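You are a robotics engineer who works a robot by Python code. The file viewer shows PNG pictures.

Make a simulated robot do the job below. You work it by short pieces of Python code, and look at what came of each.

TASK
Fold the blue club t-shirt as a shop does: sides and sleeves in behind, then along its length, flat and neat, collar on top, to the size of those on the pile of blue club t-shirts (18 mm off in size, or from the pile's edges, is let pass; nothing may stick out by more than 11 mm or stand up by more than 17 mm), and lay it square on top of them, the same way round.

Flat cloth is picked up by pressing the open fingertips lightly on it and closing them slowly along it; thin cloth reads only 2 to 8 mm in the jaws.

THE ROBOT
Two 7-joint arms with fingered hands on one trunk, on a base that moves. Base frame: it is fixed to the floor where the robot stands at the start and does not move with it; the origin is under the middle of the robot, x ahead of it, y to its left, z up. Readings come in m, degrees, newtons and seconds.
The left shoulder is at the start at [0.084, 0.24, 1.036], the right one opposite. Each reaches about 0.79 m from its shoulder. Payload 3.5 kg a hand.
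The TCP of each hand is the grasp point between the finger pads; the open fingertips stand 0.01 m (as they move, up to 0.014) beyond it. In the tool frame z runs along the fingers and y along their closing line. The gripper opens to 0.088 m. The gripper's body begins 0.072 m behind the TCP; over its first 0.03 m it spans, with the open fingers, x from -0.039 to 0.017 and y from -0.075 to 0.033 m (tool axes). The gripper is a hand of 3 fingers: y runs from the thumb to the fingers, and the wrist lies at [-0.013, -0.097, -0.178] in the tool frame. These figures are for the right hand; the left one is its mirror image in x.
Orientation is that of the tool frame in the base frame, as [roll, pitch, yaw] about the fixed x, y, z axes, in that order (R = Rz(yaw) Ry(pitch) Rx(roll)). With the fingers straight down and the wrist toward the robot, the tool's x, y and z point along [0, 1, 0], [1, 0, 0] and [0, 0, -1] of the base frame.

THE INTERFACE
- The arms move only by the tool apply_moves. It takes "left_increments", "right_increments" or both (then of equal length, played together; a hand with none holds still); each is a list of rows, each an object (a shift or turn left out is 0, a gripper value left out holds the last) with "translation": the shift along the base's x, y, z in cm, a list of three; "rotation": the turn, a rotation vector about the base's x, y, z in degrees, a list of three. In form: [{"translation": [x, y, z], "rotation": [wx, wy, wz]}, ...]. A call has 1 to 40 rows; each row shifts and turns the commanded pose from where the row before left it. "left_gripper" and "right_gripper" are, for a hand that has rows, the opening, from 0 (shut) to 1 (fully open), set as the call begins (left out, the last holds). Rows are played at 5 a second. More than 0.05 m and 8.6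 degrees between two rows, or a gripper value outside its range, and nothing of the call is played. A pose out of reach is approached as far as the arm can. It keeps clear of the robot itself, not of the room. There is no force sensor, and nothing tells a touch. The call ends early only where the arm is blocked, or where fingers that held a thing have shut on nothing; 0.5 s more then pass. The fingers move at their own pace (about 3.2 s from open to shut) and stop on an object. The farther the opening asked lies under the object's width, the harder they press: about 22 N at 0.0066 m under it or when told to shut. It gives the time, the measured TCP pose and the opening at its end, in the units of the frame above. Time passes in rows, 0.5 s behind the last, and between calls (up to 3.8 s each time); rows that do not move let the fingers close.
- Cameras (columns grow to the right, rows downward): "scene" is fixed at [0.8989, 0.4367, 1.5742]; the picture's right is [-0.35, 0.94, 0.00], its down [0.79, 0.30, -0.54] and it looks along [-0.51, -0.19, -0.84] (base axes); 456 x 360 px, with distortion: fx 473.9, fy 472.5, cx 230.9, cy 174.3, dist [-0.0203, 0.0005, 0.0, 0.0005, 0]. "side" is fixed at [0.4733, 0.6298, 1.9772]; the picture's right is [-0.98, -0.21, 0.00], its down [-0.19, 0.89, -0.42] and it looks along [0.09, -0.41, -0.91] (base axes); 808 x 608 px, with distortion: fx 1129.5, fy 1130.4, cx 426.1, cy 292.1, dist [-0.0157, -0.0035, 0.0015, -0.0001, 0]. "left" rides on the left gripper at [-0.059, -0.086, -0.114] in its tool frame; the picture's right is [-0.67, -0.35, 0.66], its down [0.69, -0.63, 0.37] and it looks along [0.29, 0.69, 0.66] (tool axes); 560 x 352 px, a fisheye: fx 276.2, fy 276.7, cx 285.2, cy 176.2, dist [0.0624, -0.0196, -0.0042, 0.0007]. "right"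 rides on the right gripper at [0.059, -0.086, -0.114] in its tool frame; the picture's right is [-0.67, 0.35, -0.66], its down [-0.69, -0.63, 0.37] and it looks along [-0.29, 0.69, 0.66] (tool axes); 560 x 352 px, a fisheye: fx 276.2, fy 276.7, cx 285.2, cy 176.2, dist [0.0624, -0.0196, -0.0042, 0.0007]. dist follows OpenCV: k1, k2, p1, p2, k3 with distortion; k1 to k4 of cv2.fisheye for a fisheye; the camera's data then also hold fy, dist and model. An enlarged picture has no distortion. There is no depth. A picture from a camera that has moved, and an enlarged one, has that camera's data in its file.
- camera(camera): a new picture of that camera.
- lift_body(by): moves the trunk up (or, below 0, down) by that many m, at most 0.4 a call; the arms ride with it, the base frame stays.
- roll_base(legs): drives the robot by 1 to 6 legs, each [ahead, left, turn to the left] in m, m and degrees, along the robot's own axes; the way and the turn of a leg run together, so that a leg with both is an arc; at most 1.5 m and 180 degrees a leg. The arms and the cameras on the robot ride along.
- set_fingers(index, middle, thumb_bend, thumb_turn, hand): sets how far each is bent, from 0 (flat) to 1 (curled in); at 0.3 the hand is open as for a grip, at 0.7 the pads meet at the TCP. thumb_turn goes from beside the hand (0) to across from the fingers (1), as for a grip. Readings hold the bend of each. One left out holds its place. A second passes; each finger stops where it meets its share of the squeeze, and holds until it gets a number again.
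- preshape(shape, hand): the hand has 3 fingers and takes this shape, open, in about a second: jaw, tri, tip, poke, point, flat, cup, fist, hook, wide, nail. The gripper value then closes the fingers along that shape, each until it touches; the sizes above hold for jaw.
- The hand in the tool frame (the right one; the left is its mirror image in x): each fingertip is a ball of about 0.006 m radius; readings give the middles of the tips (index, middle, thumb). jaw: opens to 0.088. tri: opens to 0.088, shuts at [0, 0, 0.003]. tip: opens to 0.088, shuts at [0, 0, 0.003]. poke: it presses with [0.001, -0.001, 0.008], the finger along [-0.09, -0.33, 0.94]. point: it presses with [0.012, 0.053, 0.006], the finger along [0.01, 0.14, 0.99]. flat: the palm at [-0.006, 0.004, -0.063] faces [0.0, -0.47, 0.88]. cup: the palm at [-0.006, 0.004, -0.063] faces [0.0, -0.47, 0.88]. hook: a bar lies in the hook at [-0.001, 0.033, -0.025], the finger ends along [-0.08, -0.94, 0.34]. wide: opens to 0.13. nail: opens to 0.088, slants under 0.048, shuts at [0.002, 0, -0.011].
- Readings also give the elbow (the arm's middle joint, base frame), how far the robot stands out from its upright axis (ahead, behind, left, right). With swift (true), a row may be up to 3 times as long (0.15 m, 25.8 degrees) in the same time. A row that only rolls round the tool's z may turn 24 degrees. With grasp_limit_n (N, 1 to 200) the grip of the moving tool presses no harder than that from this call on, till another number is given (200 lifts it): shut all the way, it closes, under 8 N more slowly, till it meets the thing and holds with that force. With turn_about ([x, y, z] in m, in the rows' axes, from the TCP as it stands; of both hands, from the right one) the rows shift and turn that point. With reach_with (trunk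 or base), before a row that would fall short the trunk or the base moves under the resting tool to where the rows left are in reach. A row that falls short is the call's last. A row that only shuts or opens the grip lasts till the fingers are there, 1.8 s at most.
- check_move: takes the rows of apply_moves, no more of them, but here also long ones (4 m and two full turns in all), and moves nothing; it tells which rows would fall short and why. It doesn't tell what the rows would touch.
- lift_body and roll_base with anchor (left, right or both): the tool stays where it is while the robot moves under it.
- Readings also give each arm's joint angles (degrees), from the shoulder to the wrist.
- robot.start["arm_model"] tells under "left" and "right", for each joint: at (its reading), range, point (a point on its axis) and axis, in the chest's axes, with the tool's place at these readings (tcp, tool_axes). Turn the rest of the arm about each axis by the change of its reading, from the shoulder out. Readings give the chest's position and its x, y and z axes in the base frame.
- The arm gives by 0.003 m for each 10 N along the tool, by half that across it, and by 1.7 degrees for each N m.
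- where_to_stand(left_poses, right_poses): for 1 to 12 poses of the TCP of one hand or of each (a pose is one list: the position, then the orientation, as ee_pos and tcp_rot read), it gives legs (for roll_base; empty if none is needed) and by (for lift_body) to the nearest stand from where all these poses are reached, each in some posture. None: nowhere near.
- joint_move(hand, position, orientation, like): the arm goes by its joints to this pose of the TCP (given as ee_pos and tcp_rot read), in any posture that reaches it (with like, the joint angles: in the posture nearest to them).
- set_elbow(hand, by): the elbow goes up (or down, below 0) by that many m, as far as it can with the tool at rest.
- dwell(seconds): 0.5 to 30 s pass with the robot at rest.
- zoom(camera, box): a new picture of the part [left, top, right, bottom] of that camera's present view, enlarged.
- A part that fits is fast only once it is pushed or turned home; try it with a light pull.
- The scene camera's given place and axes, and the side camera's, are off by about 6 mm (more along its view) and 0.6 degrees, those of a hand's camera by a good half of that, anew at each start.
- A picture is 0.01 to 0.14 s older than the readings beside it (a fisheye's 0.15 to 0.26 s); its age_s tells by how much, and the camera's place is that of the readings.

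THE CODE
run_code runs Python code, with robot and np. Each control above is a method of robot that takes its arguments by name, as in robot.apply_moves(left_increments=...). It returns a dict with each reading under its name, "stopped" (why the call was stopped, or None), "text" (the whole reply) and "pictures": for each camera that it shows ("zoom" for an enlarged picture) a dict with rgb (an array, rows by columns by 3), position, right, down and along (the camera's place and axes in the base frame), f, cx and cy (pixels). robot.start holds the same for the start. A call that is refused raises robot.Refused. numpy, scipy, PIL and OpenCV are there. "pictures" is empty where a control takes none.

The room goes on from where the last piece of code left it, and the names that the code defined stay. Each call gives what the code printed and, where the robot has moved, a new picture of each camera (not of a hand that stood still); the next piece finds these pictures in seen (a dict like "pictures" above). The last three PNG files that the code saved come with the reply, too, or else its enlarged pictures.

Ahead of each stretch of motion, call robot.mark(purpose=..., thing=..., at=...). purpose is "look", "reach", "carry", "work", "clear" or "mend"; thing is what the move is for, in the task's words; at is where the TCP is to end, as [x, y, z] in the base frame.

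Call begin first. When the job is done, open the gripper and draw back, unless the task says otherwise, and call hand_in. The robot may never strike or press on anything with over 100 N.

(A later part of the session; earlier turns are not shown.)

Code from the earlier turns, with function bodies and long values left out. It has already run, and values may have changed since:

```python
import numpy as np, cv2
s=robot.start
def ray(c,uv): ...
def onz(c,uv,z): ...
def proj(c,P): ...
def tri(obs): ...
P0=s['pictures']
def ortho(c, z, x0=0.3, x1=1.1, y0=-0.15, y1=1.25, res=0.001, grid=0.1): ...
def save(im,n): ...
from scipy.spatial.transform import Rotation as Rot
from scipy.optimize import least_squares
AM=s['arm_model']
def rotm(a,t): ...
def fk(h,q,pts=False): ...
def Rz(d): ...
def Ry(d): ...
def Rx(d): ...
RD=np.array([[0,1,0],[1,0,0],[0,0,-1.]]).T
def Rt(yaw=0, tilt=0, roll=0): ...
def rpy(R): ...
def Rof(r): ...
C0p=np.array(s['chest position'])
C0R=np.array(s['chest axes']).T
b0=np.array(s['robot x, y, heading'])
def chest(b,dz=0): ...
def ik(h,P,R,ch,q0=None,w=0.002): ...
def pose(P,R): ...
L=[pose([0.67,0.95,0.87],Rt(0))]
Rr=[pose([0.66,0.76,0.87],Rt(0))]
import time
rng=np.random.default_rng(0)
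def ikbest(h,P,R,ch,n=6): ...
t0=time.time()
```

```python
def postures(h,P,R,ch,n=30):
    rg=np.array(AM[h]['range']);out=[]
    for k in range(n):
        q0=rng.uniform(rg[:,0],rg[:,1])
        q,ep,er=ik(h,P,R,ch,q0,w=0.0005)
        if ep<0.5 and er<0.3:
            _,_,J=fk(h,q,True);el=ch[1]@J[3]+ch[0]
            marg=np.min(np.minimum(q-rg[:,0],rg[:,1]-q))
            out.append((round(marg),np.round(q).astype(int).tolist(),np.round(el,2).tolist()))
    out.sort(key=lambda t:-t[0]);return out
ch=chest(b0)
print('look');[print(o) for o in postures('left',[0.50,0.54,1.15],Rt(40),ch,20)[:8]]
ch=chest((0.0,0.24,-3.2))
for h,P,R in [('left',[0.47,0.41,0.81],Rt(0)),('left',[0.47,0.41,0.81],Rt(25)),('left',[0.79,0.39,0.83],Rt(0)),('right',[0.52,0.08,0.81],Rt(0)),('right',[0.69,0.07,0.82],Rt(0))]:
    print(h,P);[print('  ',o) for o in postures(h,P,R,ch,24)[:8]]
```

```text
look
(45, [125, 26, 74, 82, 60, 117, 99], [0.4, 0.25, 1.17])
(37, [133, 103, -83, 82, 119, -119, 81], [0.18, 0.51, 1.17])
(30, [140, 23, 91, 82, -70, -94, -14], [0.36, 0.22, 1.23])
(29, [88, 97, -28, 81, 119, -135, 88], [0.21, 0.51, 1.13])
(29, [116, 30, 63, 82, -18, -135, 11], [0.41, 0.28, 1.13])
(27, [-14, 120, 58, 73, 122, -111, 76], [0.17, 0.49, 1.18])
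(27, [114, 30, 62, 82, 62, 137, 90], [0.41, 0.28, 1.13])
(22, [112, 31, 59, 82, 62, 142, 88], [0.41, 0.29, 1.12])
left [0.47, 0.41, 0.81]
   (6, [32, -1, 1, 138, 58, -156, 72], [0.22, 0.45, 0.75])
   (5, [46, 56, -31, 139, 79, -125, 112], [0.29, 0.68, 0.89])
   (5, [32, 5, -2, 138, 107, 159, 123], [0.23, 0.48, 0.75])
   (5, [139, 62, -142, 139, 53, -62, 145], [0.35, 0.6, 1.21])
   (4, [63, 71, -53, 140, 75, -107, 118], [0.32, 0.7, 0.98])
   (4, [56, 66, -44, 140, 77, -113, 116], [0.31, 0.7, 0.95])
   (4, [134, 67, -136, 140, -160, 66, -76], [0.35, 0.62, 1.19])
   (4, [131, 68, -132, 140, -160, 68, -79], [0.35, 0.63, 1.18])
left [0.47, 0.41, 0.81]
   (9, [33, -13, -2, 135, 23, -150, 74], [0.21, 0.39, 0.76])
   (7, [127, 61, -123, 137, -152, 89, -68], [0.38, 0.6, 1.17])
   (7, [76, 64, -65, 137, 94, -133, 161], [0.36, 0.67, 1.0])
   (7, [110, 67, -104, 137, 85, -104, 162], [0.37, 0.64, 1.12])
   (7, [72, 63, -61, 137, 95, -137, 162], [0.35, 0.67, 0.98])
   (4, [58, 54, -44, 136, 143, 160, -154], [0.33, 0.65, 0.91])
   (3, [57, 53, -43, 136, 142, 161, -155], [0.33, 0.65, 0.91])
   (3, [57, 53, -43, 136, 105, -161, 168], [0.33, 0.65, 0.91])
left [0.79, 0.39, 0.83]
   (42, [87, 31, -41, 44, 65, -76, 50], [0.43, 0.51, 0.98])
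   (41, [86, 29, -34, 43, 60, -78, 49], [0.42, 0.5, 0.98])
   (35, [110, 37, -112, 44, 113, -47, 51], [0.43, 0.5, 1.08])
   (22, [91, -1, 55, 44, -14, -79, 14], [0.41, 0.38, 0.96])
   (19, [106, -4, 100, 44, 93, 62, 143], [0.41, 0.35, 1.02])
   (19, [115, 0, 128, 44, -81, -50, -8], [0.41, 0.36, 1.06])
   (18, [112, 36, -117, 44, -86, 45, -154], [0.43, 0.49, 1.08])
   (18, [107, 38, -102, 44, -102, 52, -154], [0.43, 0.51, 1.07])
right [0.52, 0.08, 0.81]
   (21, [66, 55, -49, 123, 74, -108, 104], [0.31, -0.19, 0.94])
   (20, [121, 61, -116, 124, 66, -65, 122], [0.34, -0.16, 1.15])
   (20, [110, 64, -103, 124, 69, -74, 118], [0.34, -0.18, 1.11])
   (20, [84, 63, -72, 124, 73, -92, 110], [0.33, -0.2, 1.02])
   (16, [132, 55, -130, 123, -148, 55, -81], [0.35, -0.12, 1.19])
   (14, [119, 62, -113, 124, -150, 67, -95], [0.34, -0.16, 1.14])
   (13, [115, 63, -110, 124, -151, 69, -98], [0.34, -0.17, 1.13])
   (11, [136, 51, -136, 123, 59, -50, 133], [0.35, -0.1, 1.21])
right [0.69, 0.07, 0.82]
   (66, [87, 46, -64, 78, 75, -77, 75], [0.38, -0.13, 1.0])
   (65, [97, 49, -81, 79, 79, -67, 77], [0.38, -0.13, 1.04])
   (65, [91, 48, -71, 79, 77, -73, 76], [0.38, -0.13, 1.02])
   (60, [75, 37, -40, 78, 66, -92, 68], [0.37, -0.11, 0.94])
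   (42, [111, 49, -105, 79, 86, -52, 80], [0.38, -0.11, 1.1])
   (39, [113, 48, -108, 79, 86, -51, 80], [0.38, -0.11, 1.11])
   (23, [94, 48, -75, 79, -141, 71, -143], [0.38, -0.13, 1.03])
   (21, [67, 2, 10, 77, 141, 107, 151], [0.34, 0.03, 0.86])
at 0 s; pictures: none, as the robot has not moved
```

```python
def handcam(h,P,R):
    sx=-1 if h=='left' else 1
    c0=P0[h];R0=Rof(s[h+'_tcp_rot']);p0=np.array(s[h+'_ee_pos'])
    c=dict(c0);D=R@R0.T
    c['position']=np.array(P)+D@(c0['position']-p0)
    for k in ('right','down','along'): c[k]=D@c0[k]
    return c
pile_guess=np.array([[0.66,0.74,0.85],[0.66,0.95,0.85],[0.93,0.95,0.85],[0.93,0.74,0.85]])
ch=chest(b0)
for P,R in [([0.52,0.52,1.12],Rt(35)),([0.55,0.52,1.12],Rt(40,10)),([0.56,0.50,1.10],Rt(40,15))]:
    for q0 in ([70,60,-50,100,90,-120,100],[100,70,-80,100,100,-110,100]):
        q,ep,er=ik('left',P,R,ch,q0);_,_,J=fk('left',q,True)
        print(P,np.round(q),round(ep,1),round(er,1),ch[1]@J[3]+ch[0])
    print(np.round(proj(handcam('left',P,R),pile_guess)).tolist(),np.round(proj(handcam('left',np.array(P)+[0,0.24,0],R),pile_guess)).tolist())
```

```text
[0.52, 0.52, 1.12] [  84.   98.  -29.   85.  116. -124.   83.] 0.0 0.0 [0.207  0.5116 1.1247]
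[0.52, 0.52, 1.12] [ 113.  103.  -66.   86.  117. -113.   79.] 0.0 0.0 [0.1876 0.5085 1.1529]
[[301.0, 199.0], [233.0, 211.0], [250.0, 119.0], [310.0, 90.0]] [[429.0, 173.0], [314.0, 196.0], [320.0, 86.0], [406.0, 49.0]]
[0.55, 0.52, 1.12] [  81.   96.  -28.   89.  102. -117.   87.] 0.0 0.0 [0.216  0.5108 1.1165]
[0.55, 0.52, 1.12] [ 111.  102.  -67.   91.  103. -105.   85.] 0.0 0.0 [0.1944 0.5074 1.1508]
[[328.0, 228.0], [260.0, 231.0], [288.0, 139.0], [349.0, 116.0]] [[461.0, 217.0], [340.0, 227.0], [360.0, 112.0], [450.0, 80.0]]
[0.56, 0.5, 1.1] [  77.   97.  -29.   98.   95. -110.   92.] 0.0 0.0 [0.2084 0.5141 1.1134]
[0.56, 0.5, 1.1] [ 109.  103.  -69.   99.   96. -100.   91.] 0.0 0.0 [0.1907 0.5097 1.1471]
[[322.0, 242.0], [259.0, 243.0], [292.0, 153.0], [350.0, 130.0]] [[454.0, 233.0], [334.0, 241.0], [361.0, 126.0], [450.0, 92.0]]
at 0 s; pictures: none, as the robot has not moved
```

```python
from scipy.spatial.transform import Slerp
from scipy.interpolate import CubicSpline, PchipInterpolator
last=s
def cur(h): return np.array(last[h+'_ee_pos']),Rof(last[h+'_tcp_rot'])
def rows_from(Ps,Rs):
    out=[]
    for i in range(1,len(Ps)):
        out.append({'translation':[float(v) for v in (Ps[i]-Ps[i-1])*100],
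                    'rotation':[float(v) for v in Rot.from_matrix(Rs[i]@Rs[i-1].T).as_rotvec(degrees=True)]})
    return out
def path(keys,n,ease=True):
    # smooth path through key poses [(P,R),...], n rows
    Ps=np.array([k[0] for k in keys],float);Rs=Rot.from_matrix(np.array([k[1] for k in keys]))
    d=[max(np.linalg.norm(Ps[i+1]-Ps[i])/0.05,np.degrees((Rs[i+1]*Rs[i].inv()).magnitude())/8.6,1e-4) for i in range(len(Ps)-1)]
    t=np.r_[0,np.cumsum(d)];t/=t[-1]
    u=np.linspace(0,1,n+1)
    if ease: u=0.5*u+0.5*(0.5-0.5*np.cos(np.pi*u))
    u=np.clip(u,0,1)
    return PchipInterpolator(t,Ps)(u),Slerp(t,Rs)(u).as_matrix()
def rows(keys,n,ease=True): return rows_from(*path(keys,n,ease))
def show(r):
    global last
    if 'left_ee_pos' in r: last=r
    print('t',r.get('t'),'stopped',r.get('stopped'))
    for h in ('left','right'):
        print(h,r[h+'_ee_pos'],r[h+'_tcp_rot'],'w',r[h+'_grip_width'],'bend',r[h+'_bend'],'q',r[h+'_joint angles'],'el',r[h+'_elbow'])
    print('base',r['robot x, y, heading'],'chest',r['chest position'],'trunk',r['trunk travel left (down, up)'])
look=(np.array([0.55,0.52,1.12]),Rt(38,10))
rw=rows([cur('left'),look],8)
print(robot.check_move(left_increments=rw)['text'])
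rw2=rows([look,(np.array([0.47,0.19,0.88]),Rt(10)),(np.array([0.47,0.18,0.81]),Rt(10))],16)
print(robot.check_move(left_increments=rw+rw2)['text'])
```

```text
every row is in reach
left fingertips at the last pose, as now bent (base frame): [[0.59, 0.545, 1.129], [0.582, 0.557, 1.128], [0.51, 0.489, 1.112]]
every row is in reach
left fingertips at the last pose, as now bent (base frame): [[0.518, 0.183, 0.81], [0.516, 0.197, 0.809], [0.419, 0.17, 0.811]]
at 0 s; pictures: scene, side
```

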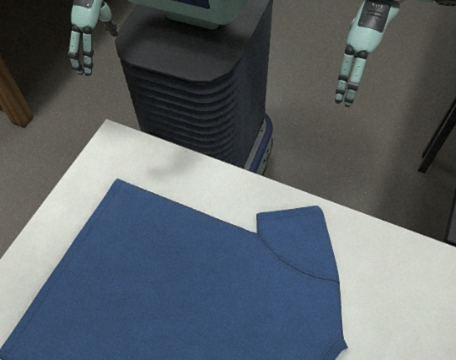

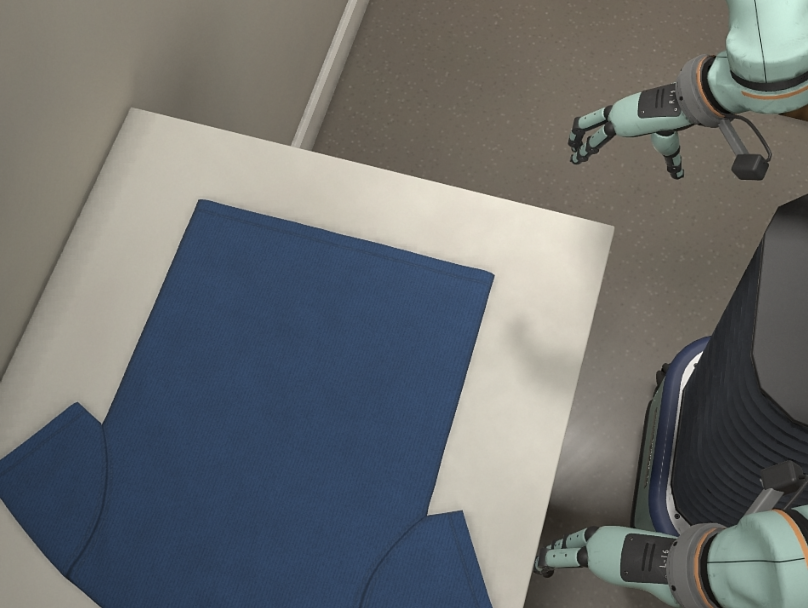

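```python
robot.mark(purpose='look',thing='pile of blue club t-shirts',at=[0.55,0.52,1.12])
r=robot.apply_moves(left_increments=rw);show(r)
V1=robot.camera(camera='left')['pictures']['left']
V1z=robot.zoom(camera='left',box=[230,90,390,260])['pictures']['zoom']
```

```text
t 2.8 stopped None
left [0.5492, 0.5187, 1.1218] [169.8, 0.0, 128.1] w 0.0878 bend [0.3, 0.3, 0.3, 0.97] q [-29.2, 119.1, 69.0, 82.7, 105.8, -96.5, 79.3] el [0.177, 0.494, 1.171]
right [0.4042, 0.0109, 1.0182] [-179.7, -0.1, 90.1] w 0.0878 bend [0.3, 0.3, 0.3, 0.97] q [136.7, 46.0, -77.0, 124.1, -127.2, 111.0, -107.6] el [0.357, -0.284, 1.232]
base [-0.0032, -0.0028, -0.2] chest [0.0576, 0.0015, 1.0414] trunk [-0.128, 0.327]
at 3 s; pictures: scene, left, side, 018_zoom.png
```

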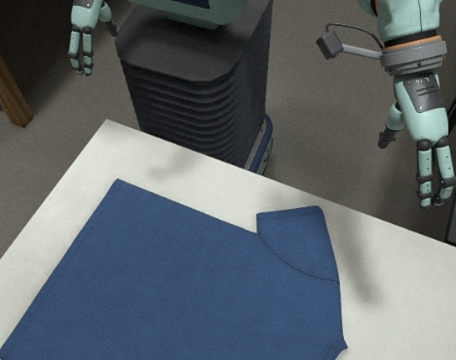

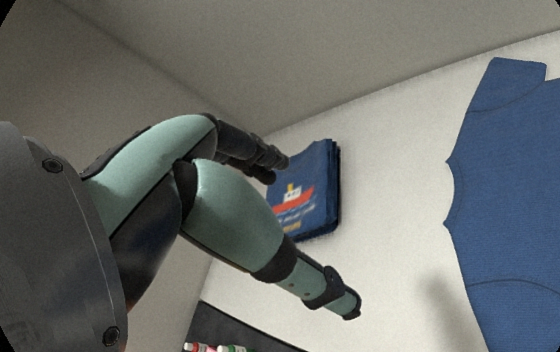

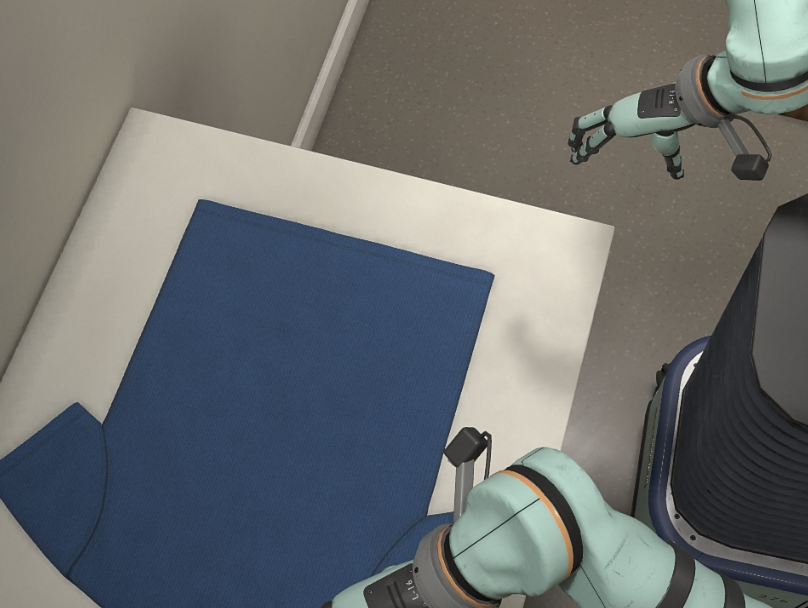

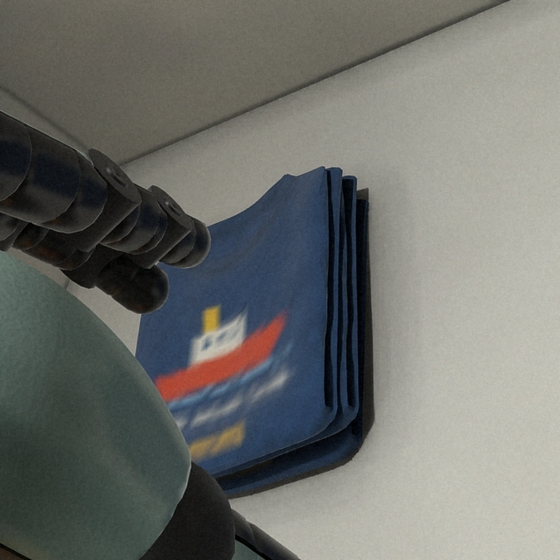

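```python
V1b=robot.zoom(camera='left',box=[400,40,560,330])['pictures']['zoom']
robot.mark(purpose='reach',thing='blue club t-shirt',at=[0.42,0.225,1.02])
r=robot.roll_base(legs=[[0.0,0.24,-3.0]]);show(r)
V2=robot.camera(camera='left')['pictures']['left']
V2z=robot.zoom(camera='left',box=[310,80,480,250])['pictures']['zoom']
```

```text
t 5.2 stopped None
left [0.5859, 0.7293, 1.1218] [169.8, 0.0, 124.8] w 0.0878 bend [0.3, 0.3, 0.3, 0.97] q [-29.2, 119.1, 69.0, 82.8, 105.8, -96.6, 79.3] el [0.212, 0.727, 1.171]
right [0.4119, 0.2307, 1.0182] [-179.7, -0.1, 86.8] w 0.0878 bend [0.3, 0.3, 0.3, 0.97] q [136.7, 46.1, -77.0, 124.2, -127.2, 111.0, -107.7] el [0.348, -0.062, 1.232]
base [0.0076, 0.2422, -3.2] chest [0.0653, 0.2416, 1.0414] trunk [-0.128, 0.327]
at 5 s; pictures: scene, right, left, side, 020_zoom.png, 023_zoom.png
```

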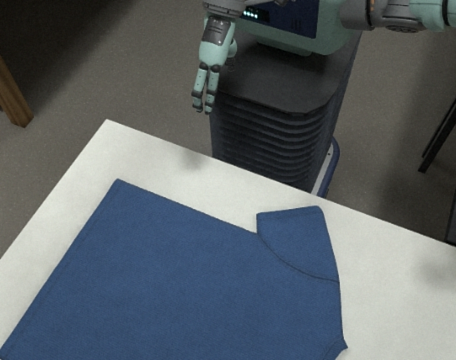

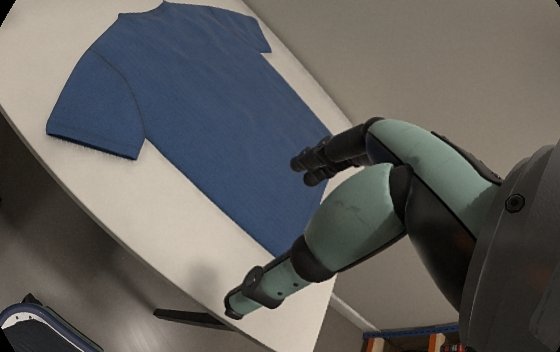

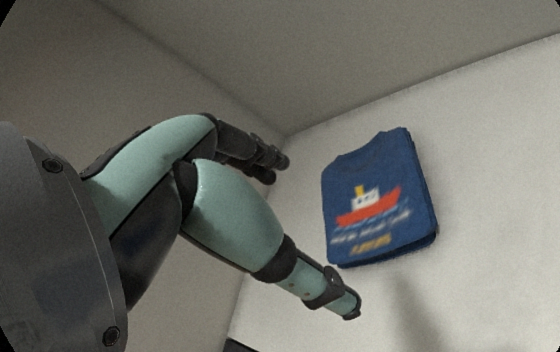

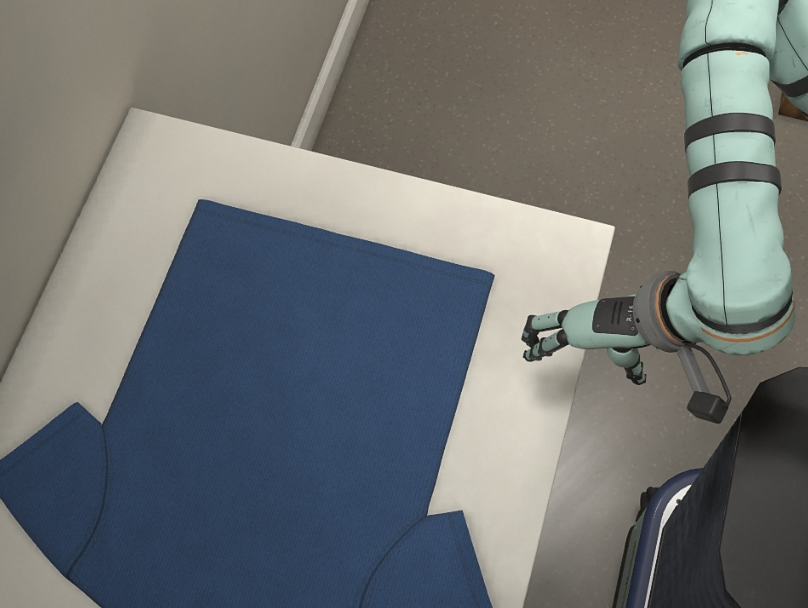

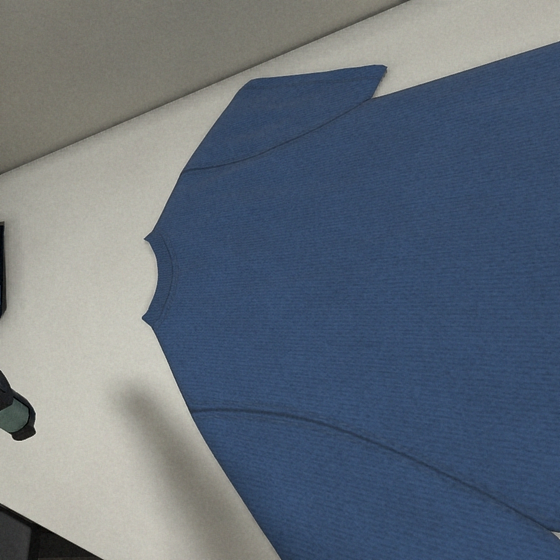

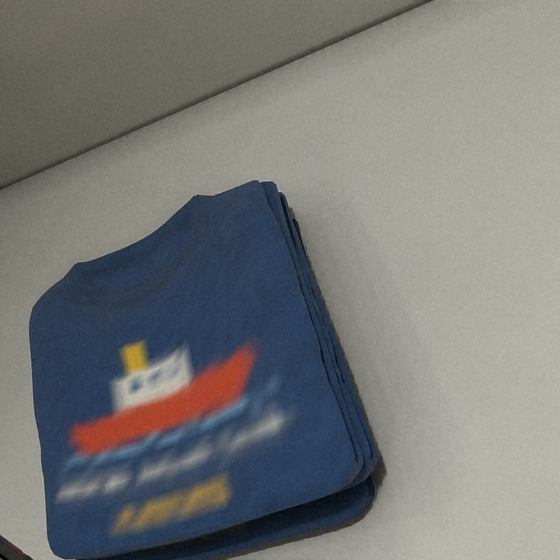

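```python
V2y=robot.zoom(camera='left',box=[300,115,460,285])['pictures']['zoom']
R2=seen['right']
pairs={'funnel top':((211,309),(133,346)),'bow':((287,314),(256,344)),'collar R':((287,175),(197,195)),'shoulder R':((324,168),(257,181)),'cabin TR':((246,314),(187,347)),'gold R':((243,425),(229,481))}
for k,(a,b) in pairs.items(): print(k,tri([(V1z,a),(V2z,b)]))
save(ortho(V2y,0.845,x0=0.6,x1=1.0,y0=0.65,y1=1.05,res=0.0005,grid=0.05),'p2.png')
save(ortho(V1z,0.845,x0=0.6,x1=1.0,y0=0.65,y1=1.05,res=0.0005,grid=0.05),'p1.png')
save(V2y['rgb'],'p2raw.png')
```

```text
funnel top (array([0.787 , 0.8754, 0.8539]), [0.0, 0.0])
bow (array([0.7662, 0.791 , 0.8545]), [0.0004, 0.0004])
collar R (array([0.9099, 0.837 , 0.843 ]), [0.0005, 0.0005])
shoulder R (array([0.8947, 0.7895, 0.8498]), [0.0004, 0.0004])
cabin TR (array([0.7768, 0.8365, 0.8518]), [0.0006, 0.0006])
gold R (array([0.6837, 0.8059, 0.8581]), [0.0002, 0.0002])
at 5 s; pictures: p2.png, p1.png, p2raw.png
```

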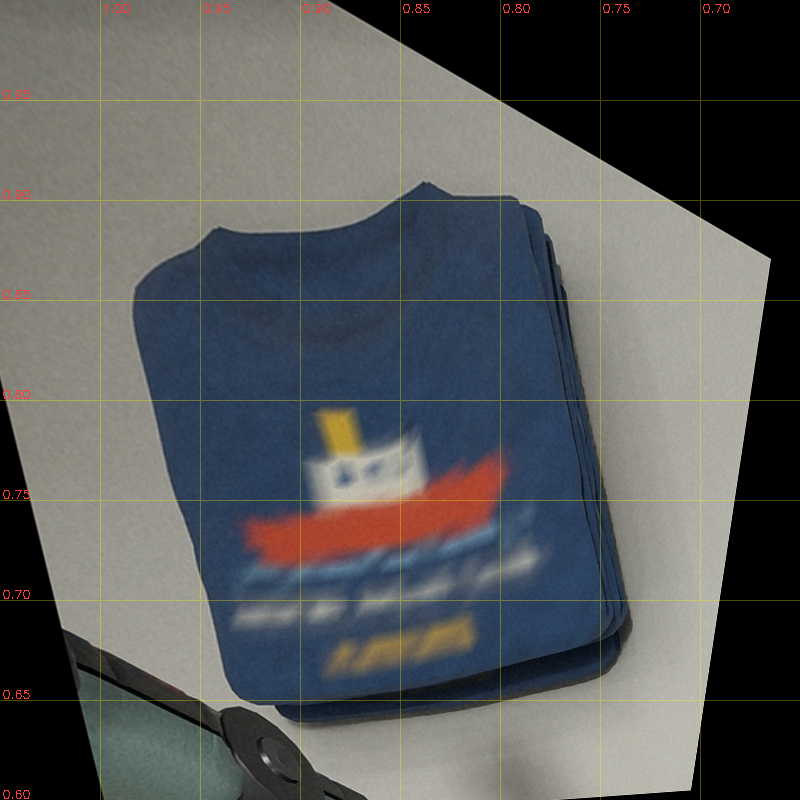

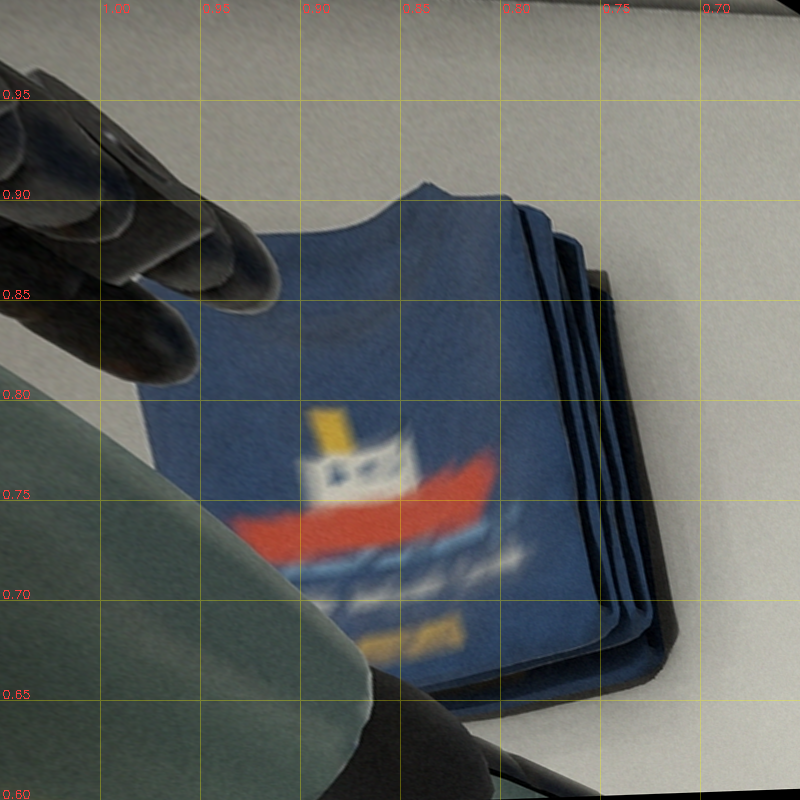

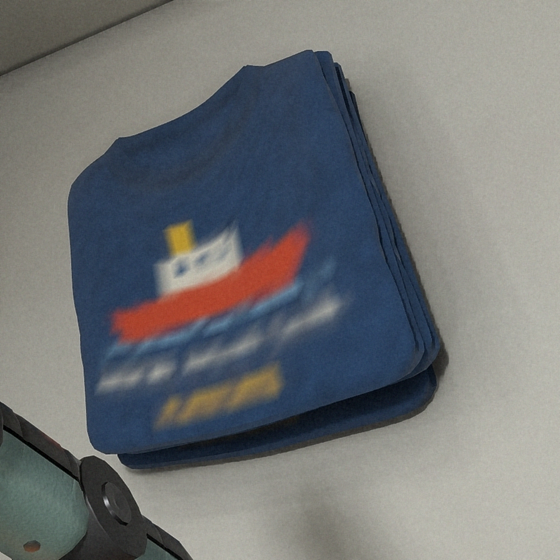

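```python
def ortho2(c,z,O,ang,a0,a1,b0_,b1,res=0.001,grid=0.05):
    # frame with origin O, first axis (up in the picture) at azimuth ang, second axis to the left
    u=np.array([np.cos(np.radians(ang)),np.sin(np.radians(ang))]);v=np.array([-u[1],u[0]])
    A,B=np.meshgrid(np.arange(a1,a0,-res),np.arange(b1,b0_,-res),indexing='ij')
    Pp=np.stack([O[0]+A*u[0]+B*v[0],O[1]+A*u[1]+B*v[1],np.full(A.shape,z)],-1).reshape(-1,3)
    uv=proj(c,Pp).astype(np.float32)
    if c.get('model')!='fisheye': uv[(Pp-c['position'])@c['along']<0.02]=-10
    im=np.ascontiguousarray(cv2.remap(c['rgb'],uv[:,0].reshape(A.shape),uv[:,1].reshape(A.shape),cv2.INTER_CUBIC))
    if grid:
        ov=im.copy();ga=np.arange(np.ceil(a0/grid)*grid,a1,grid);gb=np.arange(np.ceil(b0_/grid)*grid,b1,grid)
        for g in ga: r_=int(round((a1-g)/res));cv2.line(ov,(0,r_),(im.shape[1],r_),(255,255,0),1)
        for g in gb: c_=int(round((b1-g)/res));cv2.line(ov,(c_,0),(c_,im.shape[0]),(255,255,0),1)
        im=cv2.addWeighted(ov,0.25,im,0.75,0)
        for g in ga: cv2.putText(im,f'{g:.2f}',(2,int(round((a1-g)/res))-2),0,0.4,(255,60,60),1)
        for g in gb: cv2.putText(im,f'{g:.2f}',(int(round((b1-g)/res))+2,12),0,0.4,(255,60,60),1)
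    return im
SO=np.array([0.700,0.044]);SA=-3.2
U=Rz(SA)[:,0];V=Rz(SA)[:,1]
def W(a,b,z): return np.array([SO[0],SO[1],0])+a*U+b*V+np.array([0,0,z])
def AB(P): 
    P=np.asarray(P,float).reshape(-1,3);d=P-np.array([SO[0],SO[1],0]);return np.stack([d@U,d@V,P[:,2]],1)
def so(c,z=0.802,**k): return ortho2(c,z,SO,SA,-0.32,0.32,-0.06,0.58,**k)
save(np.hstack([so(seen['side']),so(V1b)]),'s1.png')
save(np.hstack([so(seen['scene']),so(R2)]),'s2.png')
PO=np.array([0.78,0.862]);PA=13.0
save(np.hstack([ortho2(V2y,0.848,PO,PA,-0.16,0.16,-0.15,0.15,res=0.0005),ortho2(V1z,0.848,PO,PA,-0.16,0.16,-0.15,0.15,res=0.0005)]),'p3.png')
```

```text
at 5 s; pictures: s1.png, s2.png, p3.png
```

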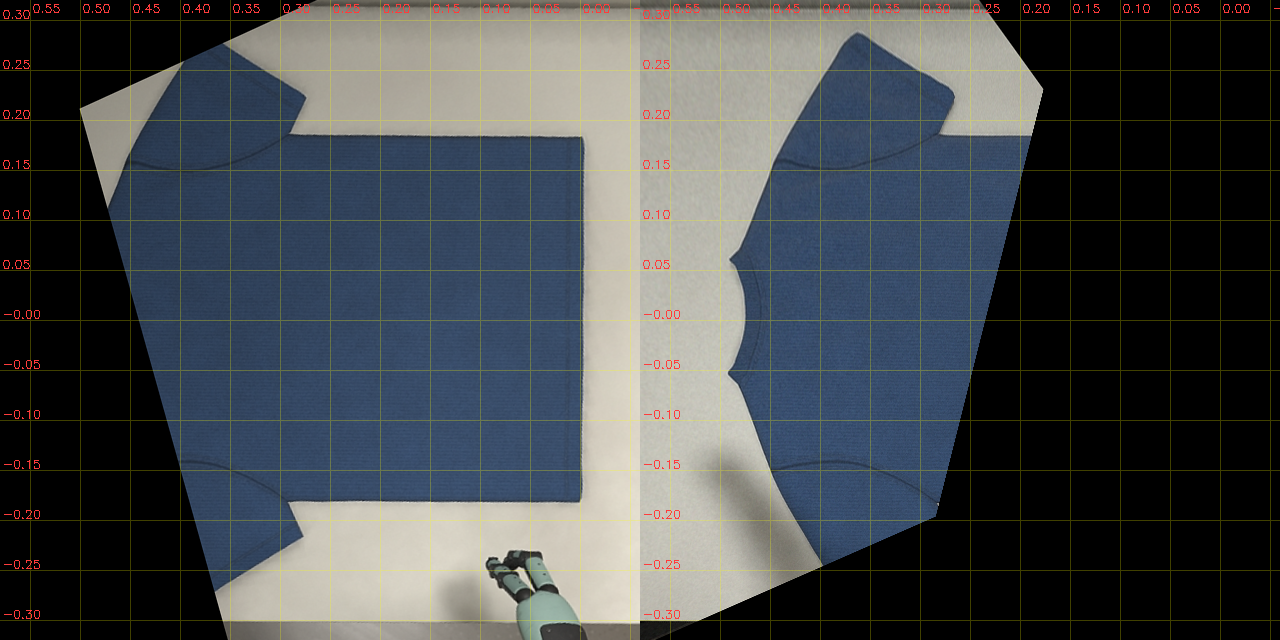

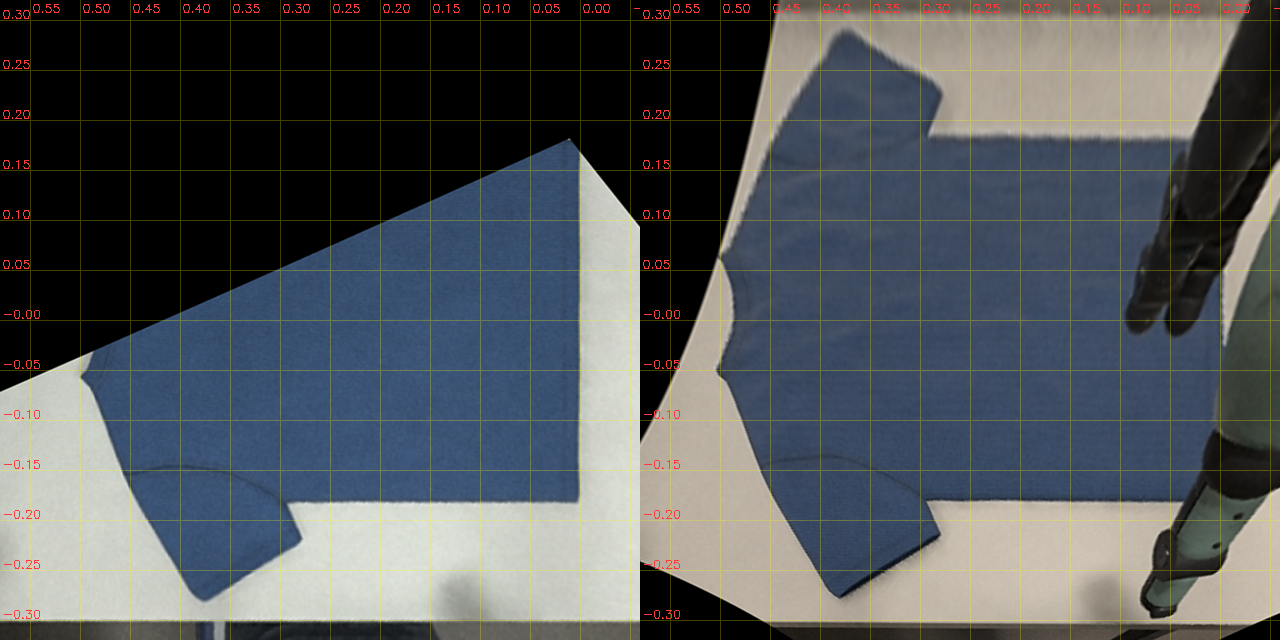

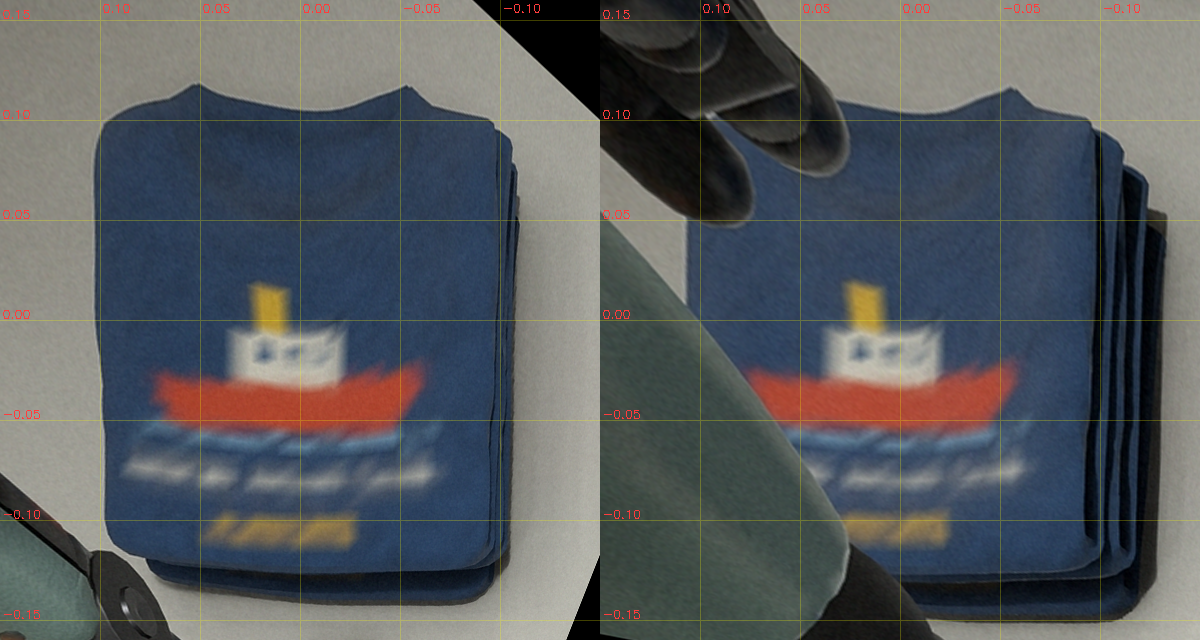

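```python
ZT=0.797
Rg=Rt(SA)
preL=(W(-0.260,0.368,ZT+0.045),Rg);preR=(W(-0.166,0.022,ZT+0.045),Rg)
kL=[cur('left'),(W(-0.23,0.45,0.95),Rt(8,3)),preL];kR=[cur('right'),(W(-0.19,0.06,0.91),Rg),preR]
rL=rows(kL,14);rR=rows(kR,14)
fL=rows([preL,(W(-0.26,0.368,0.81),Rg),(W(-0.10,0.368,0.95),Rg),(W(0.07,0.368,0.83),Rg),(W(0.10,0.368,0.83),Rg)],20,False)
fR=rows([preR,(W(-0.166,0.022,0.81),Rg),(W(-0.10,0.022,0.87),Rg),(W(-0.03,0.022,0.82),Rg),(W(0.0,0.022,0.82),Rg)],20,False)
print(robot.check_move(left_increments=rL+fL,right_increments=rR+fR)['text'])
print(preL[0],preR[0])
```

```text
left hand would fall short: row 26, 27, 28, 29, 30, 31, 32, 33, 34 (row 26: joint 2 at its end (1 is at the shoulder); short by 0.021 m and 0.0 degrees; another posture of the arm reaches the last pose; with reach_with the robot looks for a place from which the rows are in reach)
left fingertips at the last pose, as now bent (base frame): [[0.869, 0.399, 0.828], [0.871, 0.413, 0.827], [0.77, 0.409, 0.829]]
right fingertips at the last pose, as now bent (base frame): [[0.749, 0.067, 0.82], [0.749, 0.053, 0.819], [0.65, 0.068, 0.82]]
[0.4609 0.4259 0.842 ] [0.5355 0.0752 0.842 ]
at 5 s; pictures: scene, side
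```

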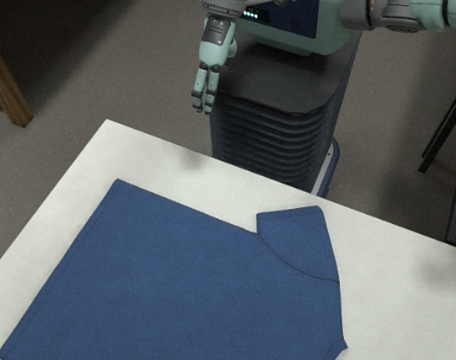

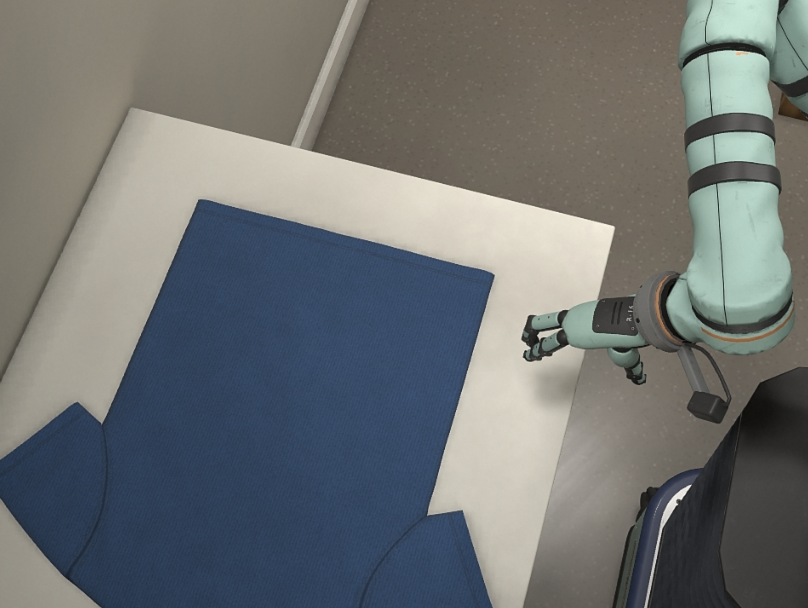

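```python
def ws(L=None,R=None):
    kw={}
    if L: kw['left_poses']=[pose(*p) for p in L]
    if R: kw['right_poses']=[pose(*p) for p in R]
    r=robot.where_to_stand(**kw);return r['text'].replace('\n',' ')
PD=Rz(PA)[:,0];PN=Rz(PA)[:,1]
def PW(d,n,z): return np.array([PO[0],PO[1],0])+d*PD+n*PN+np.array([0,0,z])
for tilt in (0,30,50):
    print(tilt,'far high',ws([(PW(0.11,0.065,1.10),Rt(13,tilt))],[(PW(0.11,-0.065,1.10),Rt(13,tilt))]))
    print(tilt,'far low',ws([(PW(0.11,0.065,0.87),Rt(13,tilt))],[(PW(0.11,-0.065,0.87),Rt(13,tilt))]))
# how far ahead does the right hand get from here?
for x in (0.85,0.9,0.95,1.0,1.05):
    rw=rows([cur('right'),(np.array([x,0.0,0.86]),Rt(0,35))],16)
    print(x,robot.check_move(right_increments=rw)['text'].split('\n')[0])
```

```text
0 far high legs: None by: None
0 far low legs: None by: None
30 far high legs: None by: None
30 far low legs: None by: None
50 far high legs: [[0.15, 0.3, 0.0], [0.0, 0.0, 30.0]] by: 0.0
50 far low legs: None by: None
0.85 right hand would fall short: row 15 (row 15: joint 5 at its end (1 is at the shoulder); short by 0.023 m and 2.0 degrees; another posture of the arm reaches the last pose; with reach_with the robot looks for a place from which the rows are in reach)
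0.9 right hand would fall short: row 15, 16 (row 15: the arm is stretched; short by 0.008 m and 0.0 degrees; the last pose is in reach with the trunk moved by -0.05 m; with reach_with the robot looks for a place from which the rows are in reach)
0.95 right hand would fall short: row 13, 14, 15, 16 (row 13: the arm is stretched; short by 0.005 m and 0.0 degrees; no clear posture reaches the last pose from here; it does with the base 0.2 m ahead and 0.0 to the left; with reach_with the robot looks for a place from which the rows are in reach)
1.0 right hand would fall short: row 12, 13, 14, 15, 16 (row 12: the arm is stretched; short by 0.018 m and 1.0 degrees; no clear posture reaches the last pose from here; it does with the base 0.2 m ahead and 0.0 to the left; with reach_with the robot looks for a place from which the rows are in reach)
1.05 right hand would fall short: row 11, 12, 13, 14, 15, 16 (row 11: the arm is stretched; short by 0.018 m and 1.0 degrees; no clear posture reaches the last pose from here; it does with the base 0.3 m ahead and 0.0 to the left; with reach_with the robot looks for a place from which the rows are in reach)
at 5 s; pictures: scene, side
```

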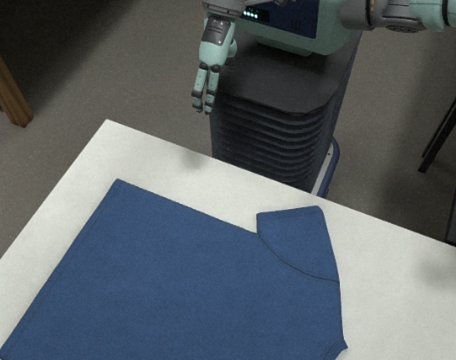

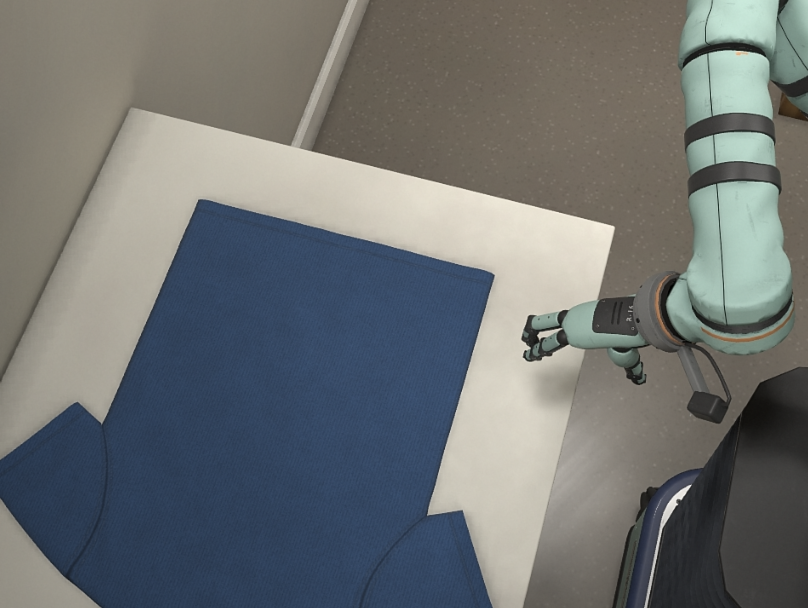

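```python
Ca=robot.zoom(camera='scene',box=[190,20,380,200])['pictures']['zoom']
Cb=robot.zoom(camera='side',box=[590,340,808,608])['pictures']['zoom']
Cc=robot.zoom(camera='scene',box=[380,60,456,260])['pictures']['zoom']
```

```text
at 5 s; pictures: 040_zoom.png, 041_zoom.png, 042_zoom.png
```

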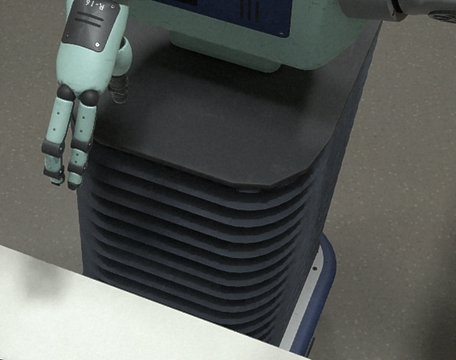

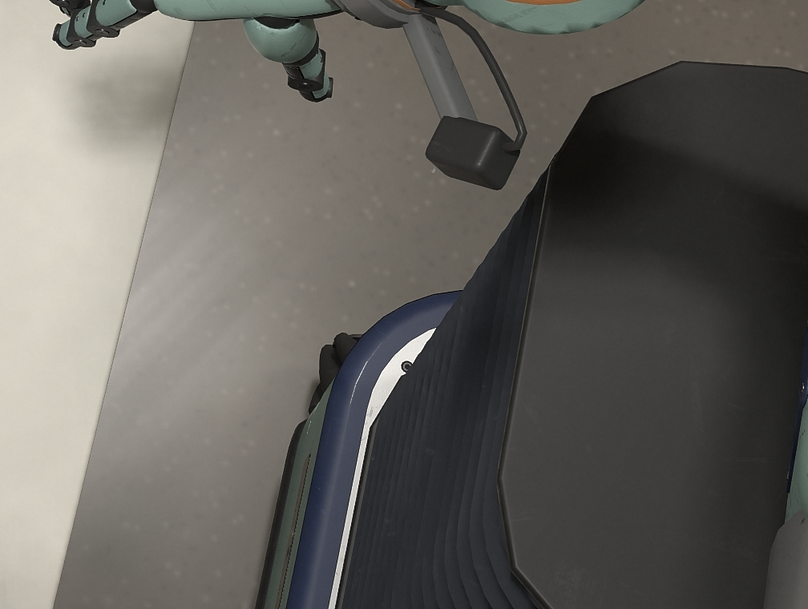

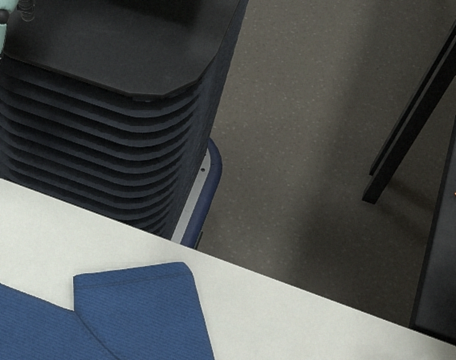

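```python
bb=np.array(last['robot x, y, heading'])
def rel(P): return (Rz(-bb[2])@(np.asarray(P).reshape(-1,3)-np.array([bb[0],bb[1],0])).T).T
for a,b in [((236,188),(499,480)),((269,190),(513,570))]:
    p,e=tri([(Ca,a),(Cb,b)]);print(rel(p),e)
for z in (0.74,0.77,0.80):
    print(z,rel(onz(Ca,[(236,188),(269,190),(307,171),(336,130),(377,30)],z))[:,:2].tolist());print(rel(onz(Cb,[(499,480),(513,570),(551,165),(592,97),(682,62),(790,68)],z))[:,:2])
```

```text
[[0.214  0.0855 0.7796]] [0.003, 0.003]
[[0.2001 0.1214 0.7763]] [0.0007, 0.0007]
0.74 [[0.18201661895867438, 0.08077936730391798], [0.16945079742809654, 0.11646090377785653], [0.12427384227493052, 0.14756415412154553], [0.048058834685632254, 0.15956109779321345], [-0.14433874717319028, 0.15686098809388205]]
[[ 0.2059  0.0714]
 [ 0.1926  0.1119]
 [ 0.2063 -0.0938]
 [ 0.1917 -0.1359]
 [ 0.1498 -0.1676]
 [ 0.0957 -0.1792]]
0.77 [[0.2070838576820821, 0.08664742300026965], [0.1949699357510216, 0.12104575868996201], [0.1514176613154233, 0.1510304553171434], [0.07794354347400194, 0.1625959577155554], [-0.10753492131965084, 0.15999295097831934]]
[[ 0.2117  0.0797]
 [ 0.1987  0.1192]
 [ 0.2121 -0.0815]
 [ 0.1978 -0.1226]
 [ 0.1569 -0.1535]
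 [ 0.1041 -0.1649]]
0.8 [[0.23215109640548973, 0.09251547869662125], [0.22048907407394655, 0.12563061360206745], [0.17856148035591587, 0.1544967565127412], [0.10782825226237162, 0.16563081763789736], [-0.07073109546611127, 0.16312491386275668]]
[[ 0.2174  0.088 ]
 [ 0.2048  0.1265]
 [ 0.2178 -0.0692]
 [ 0.2039 -0.1093]
 [ 0.164  -0.1394]
 [ 0.1125 -0.1505]]
at 5 s; pictures: none, as the robot has not moved
```

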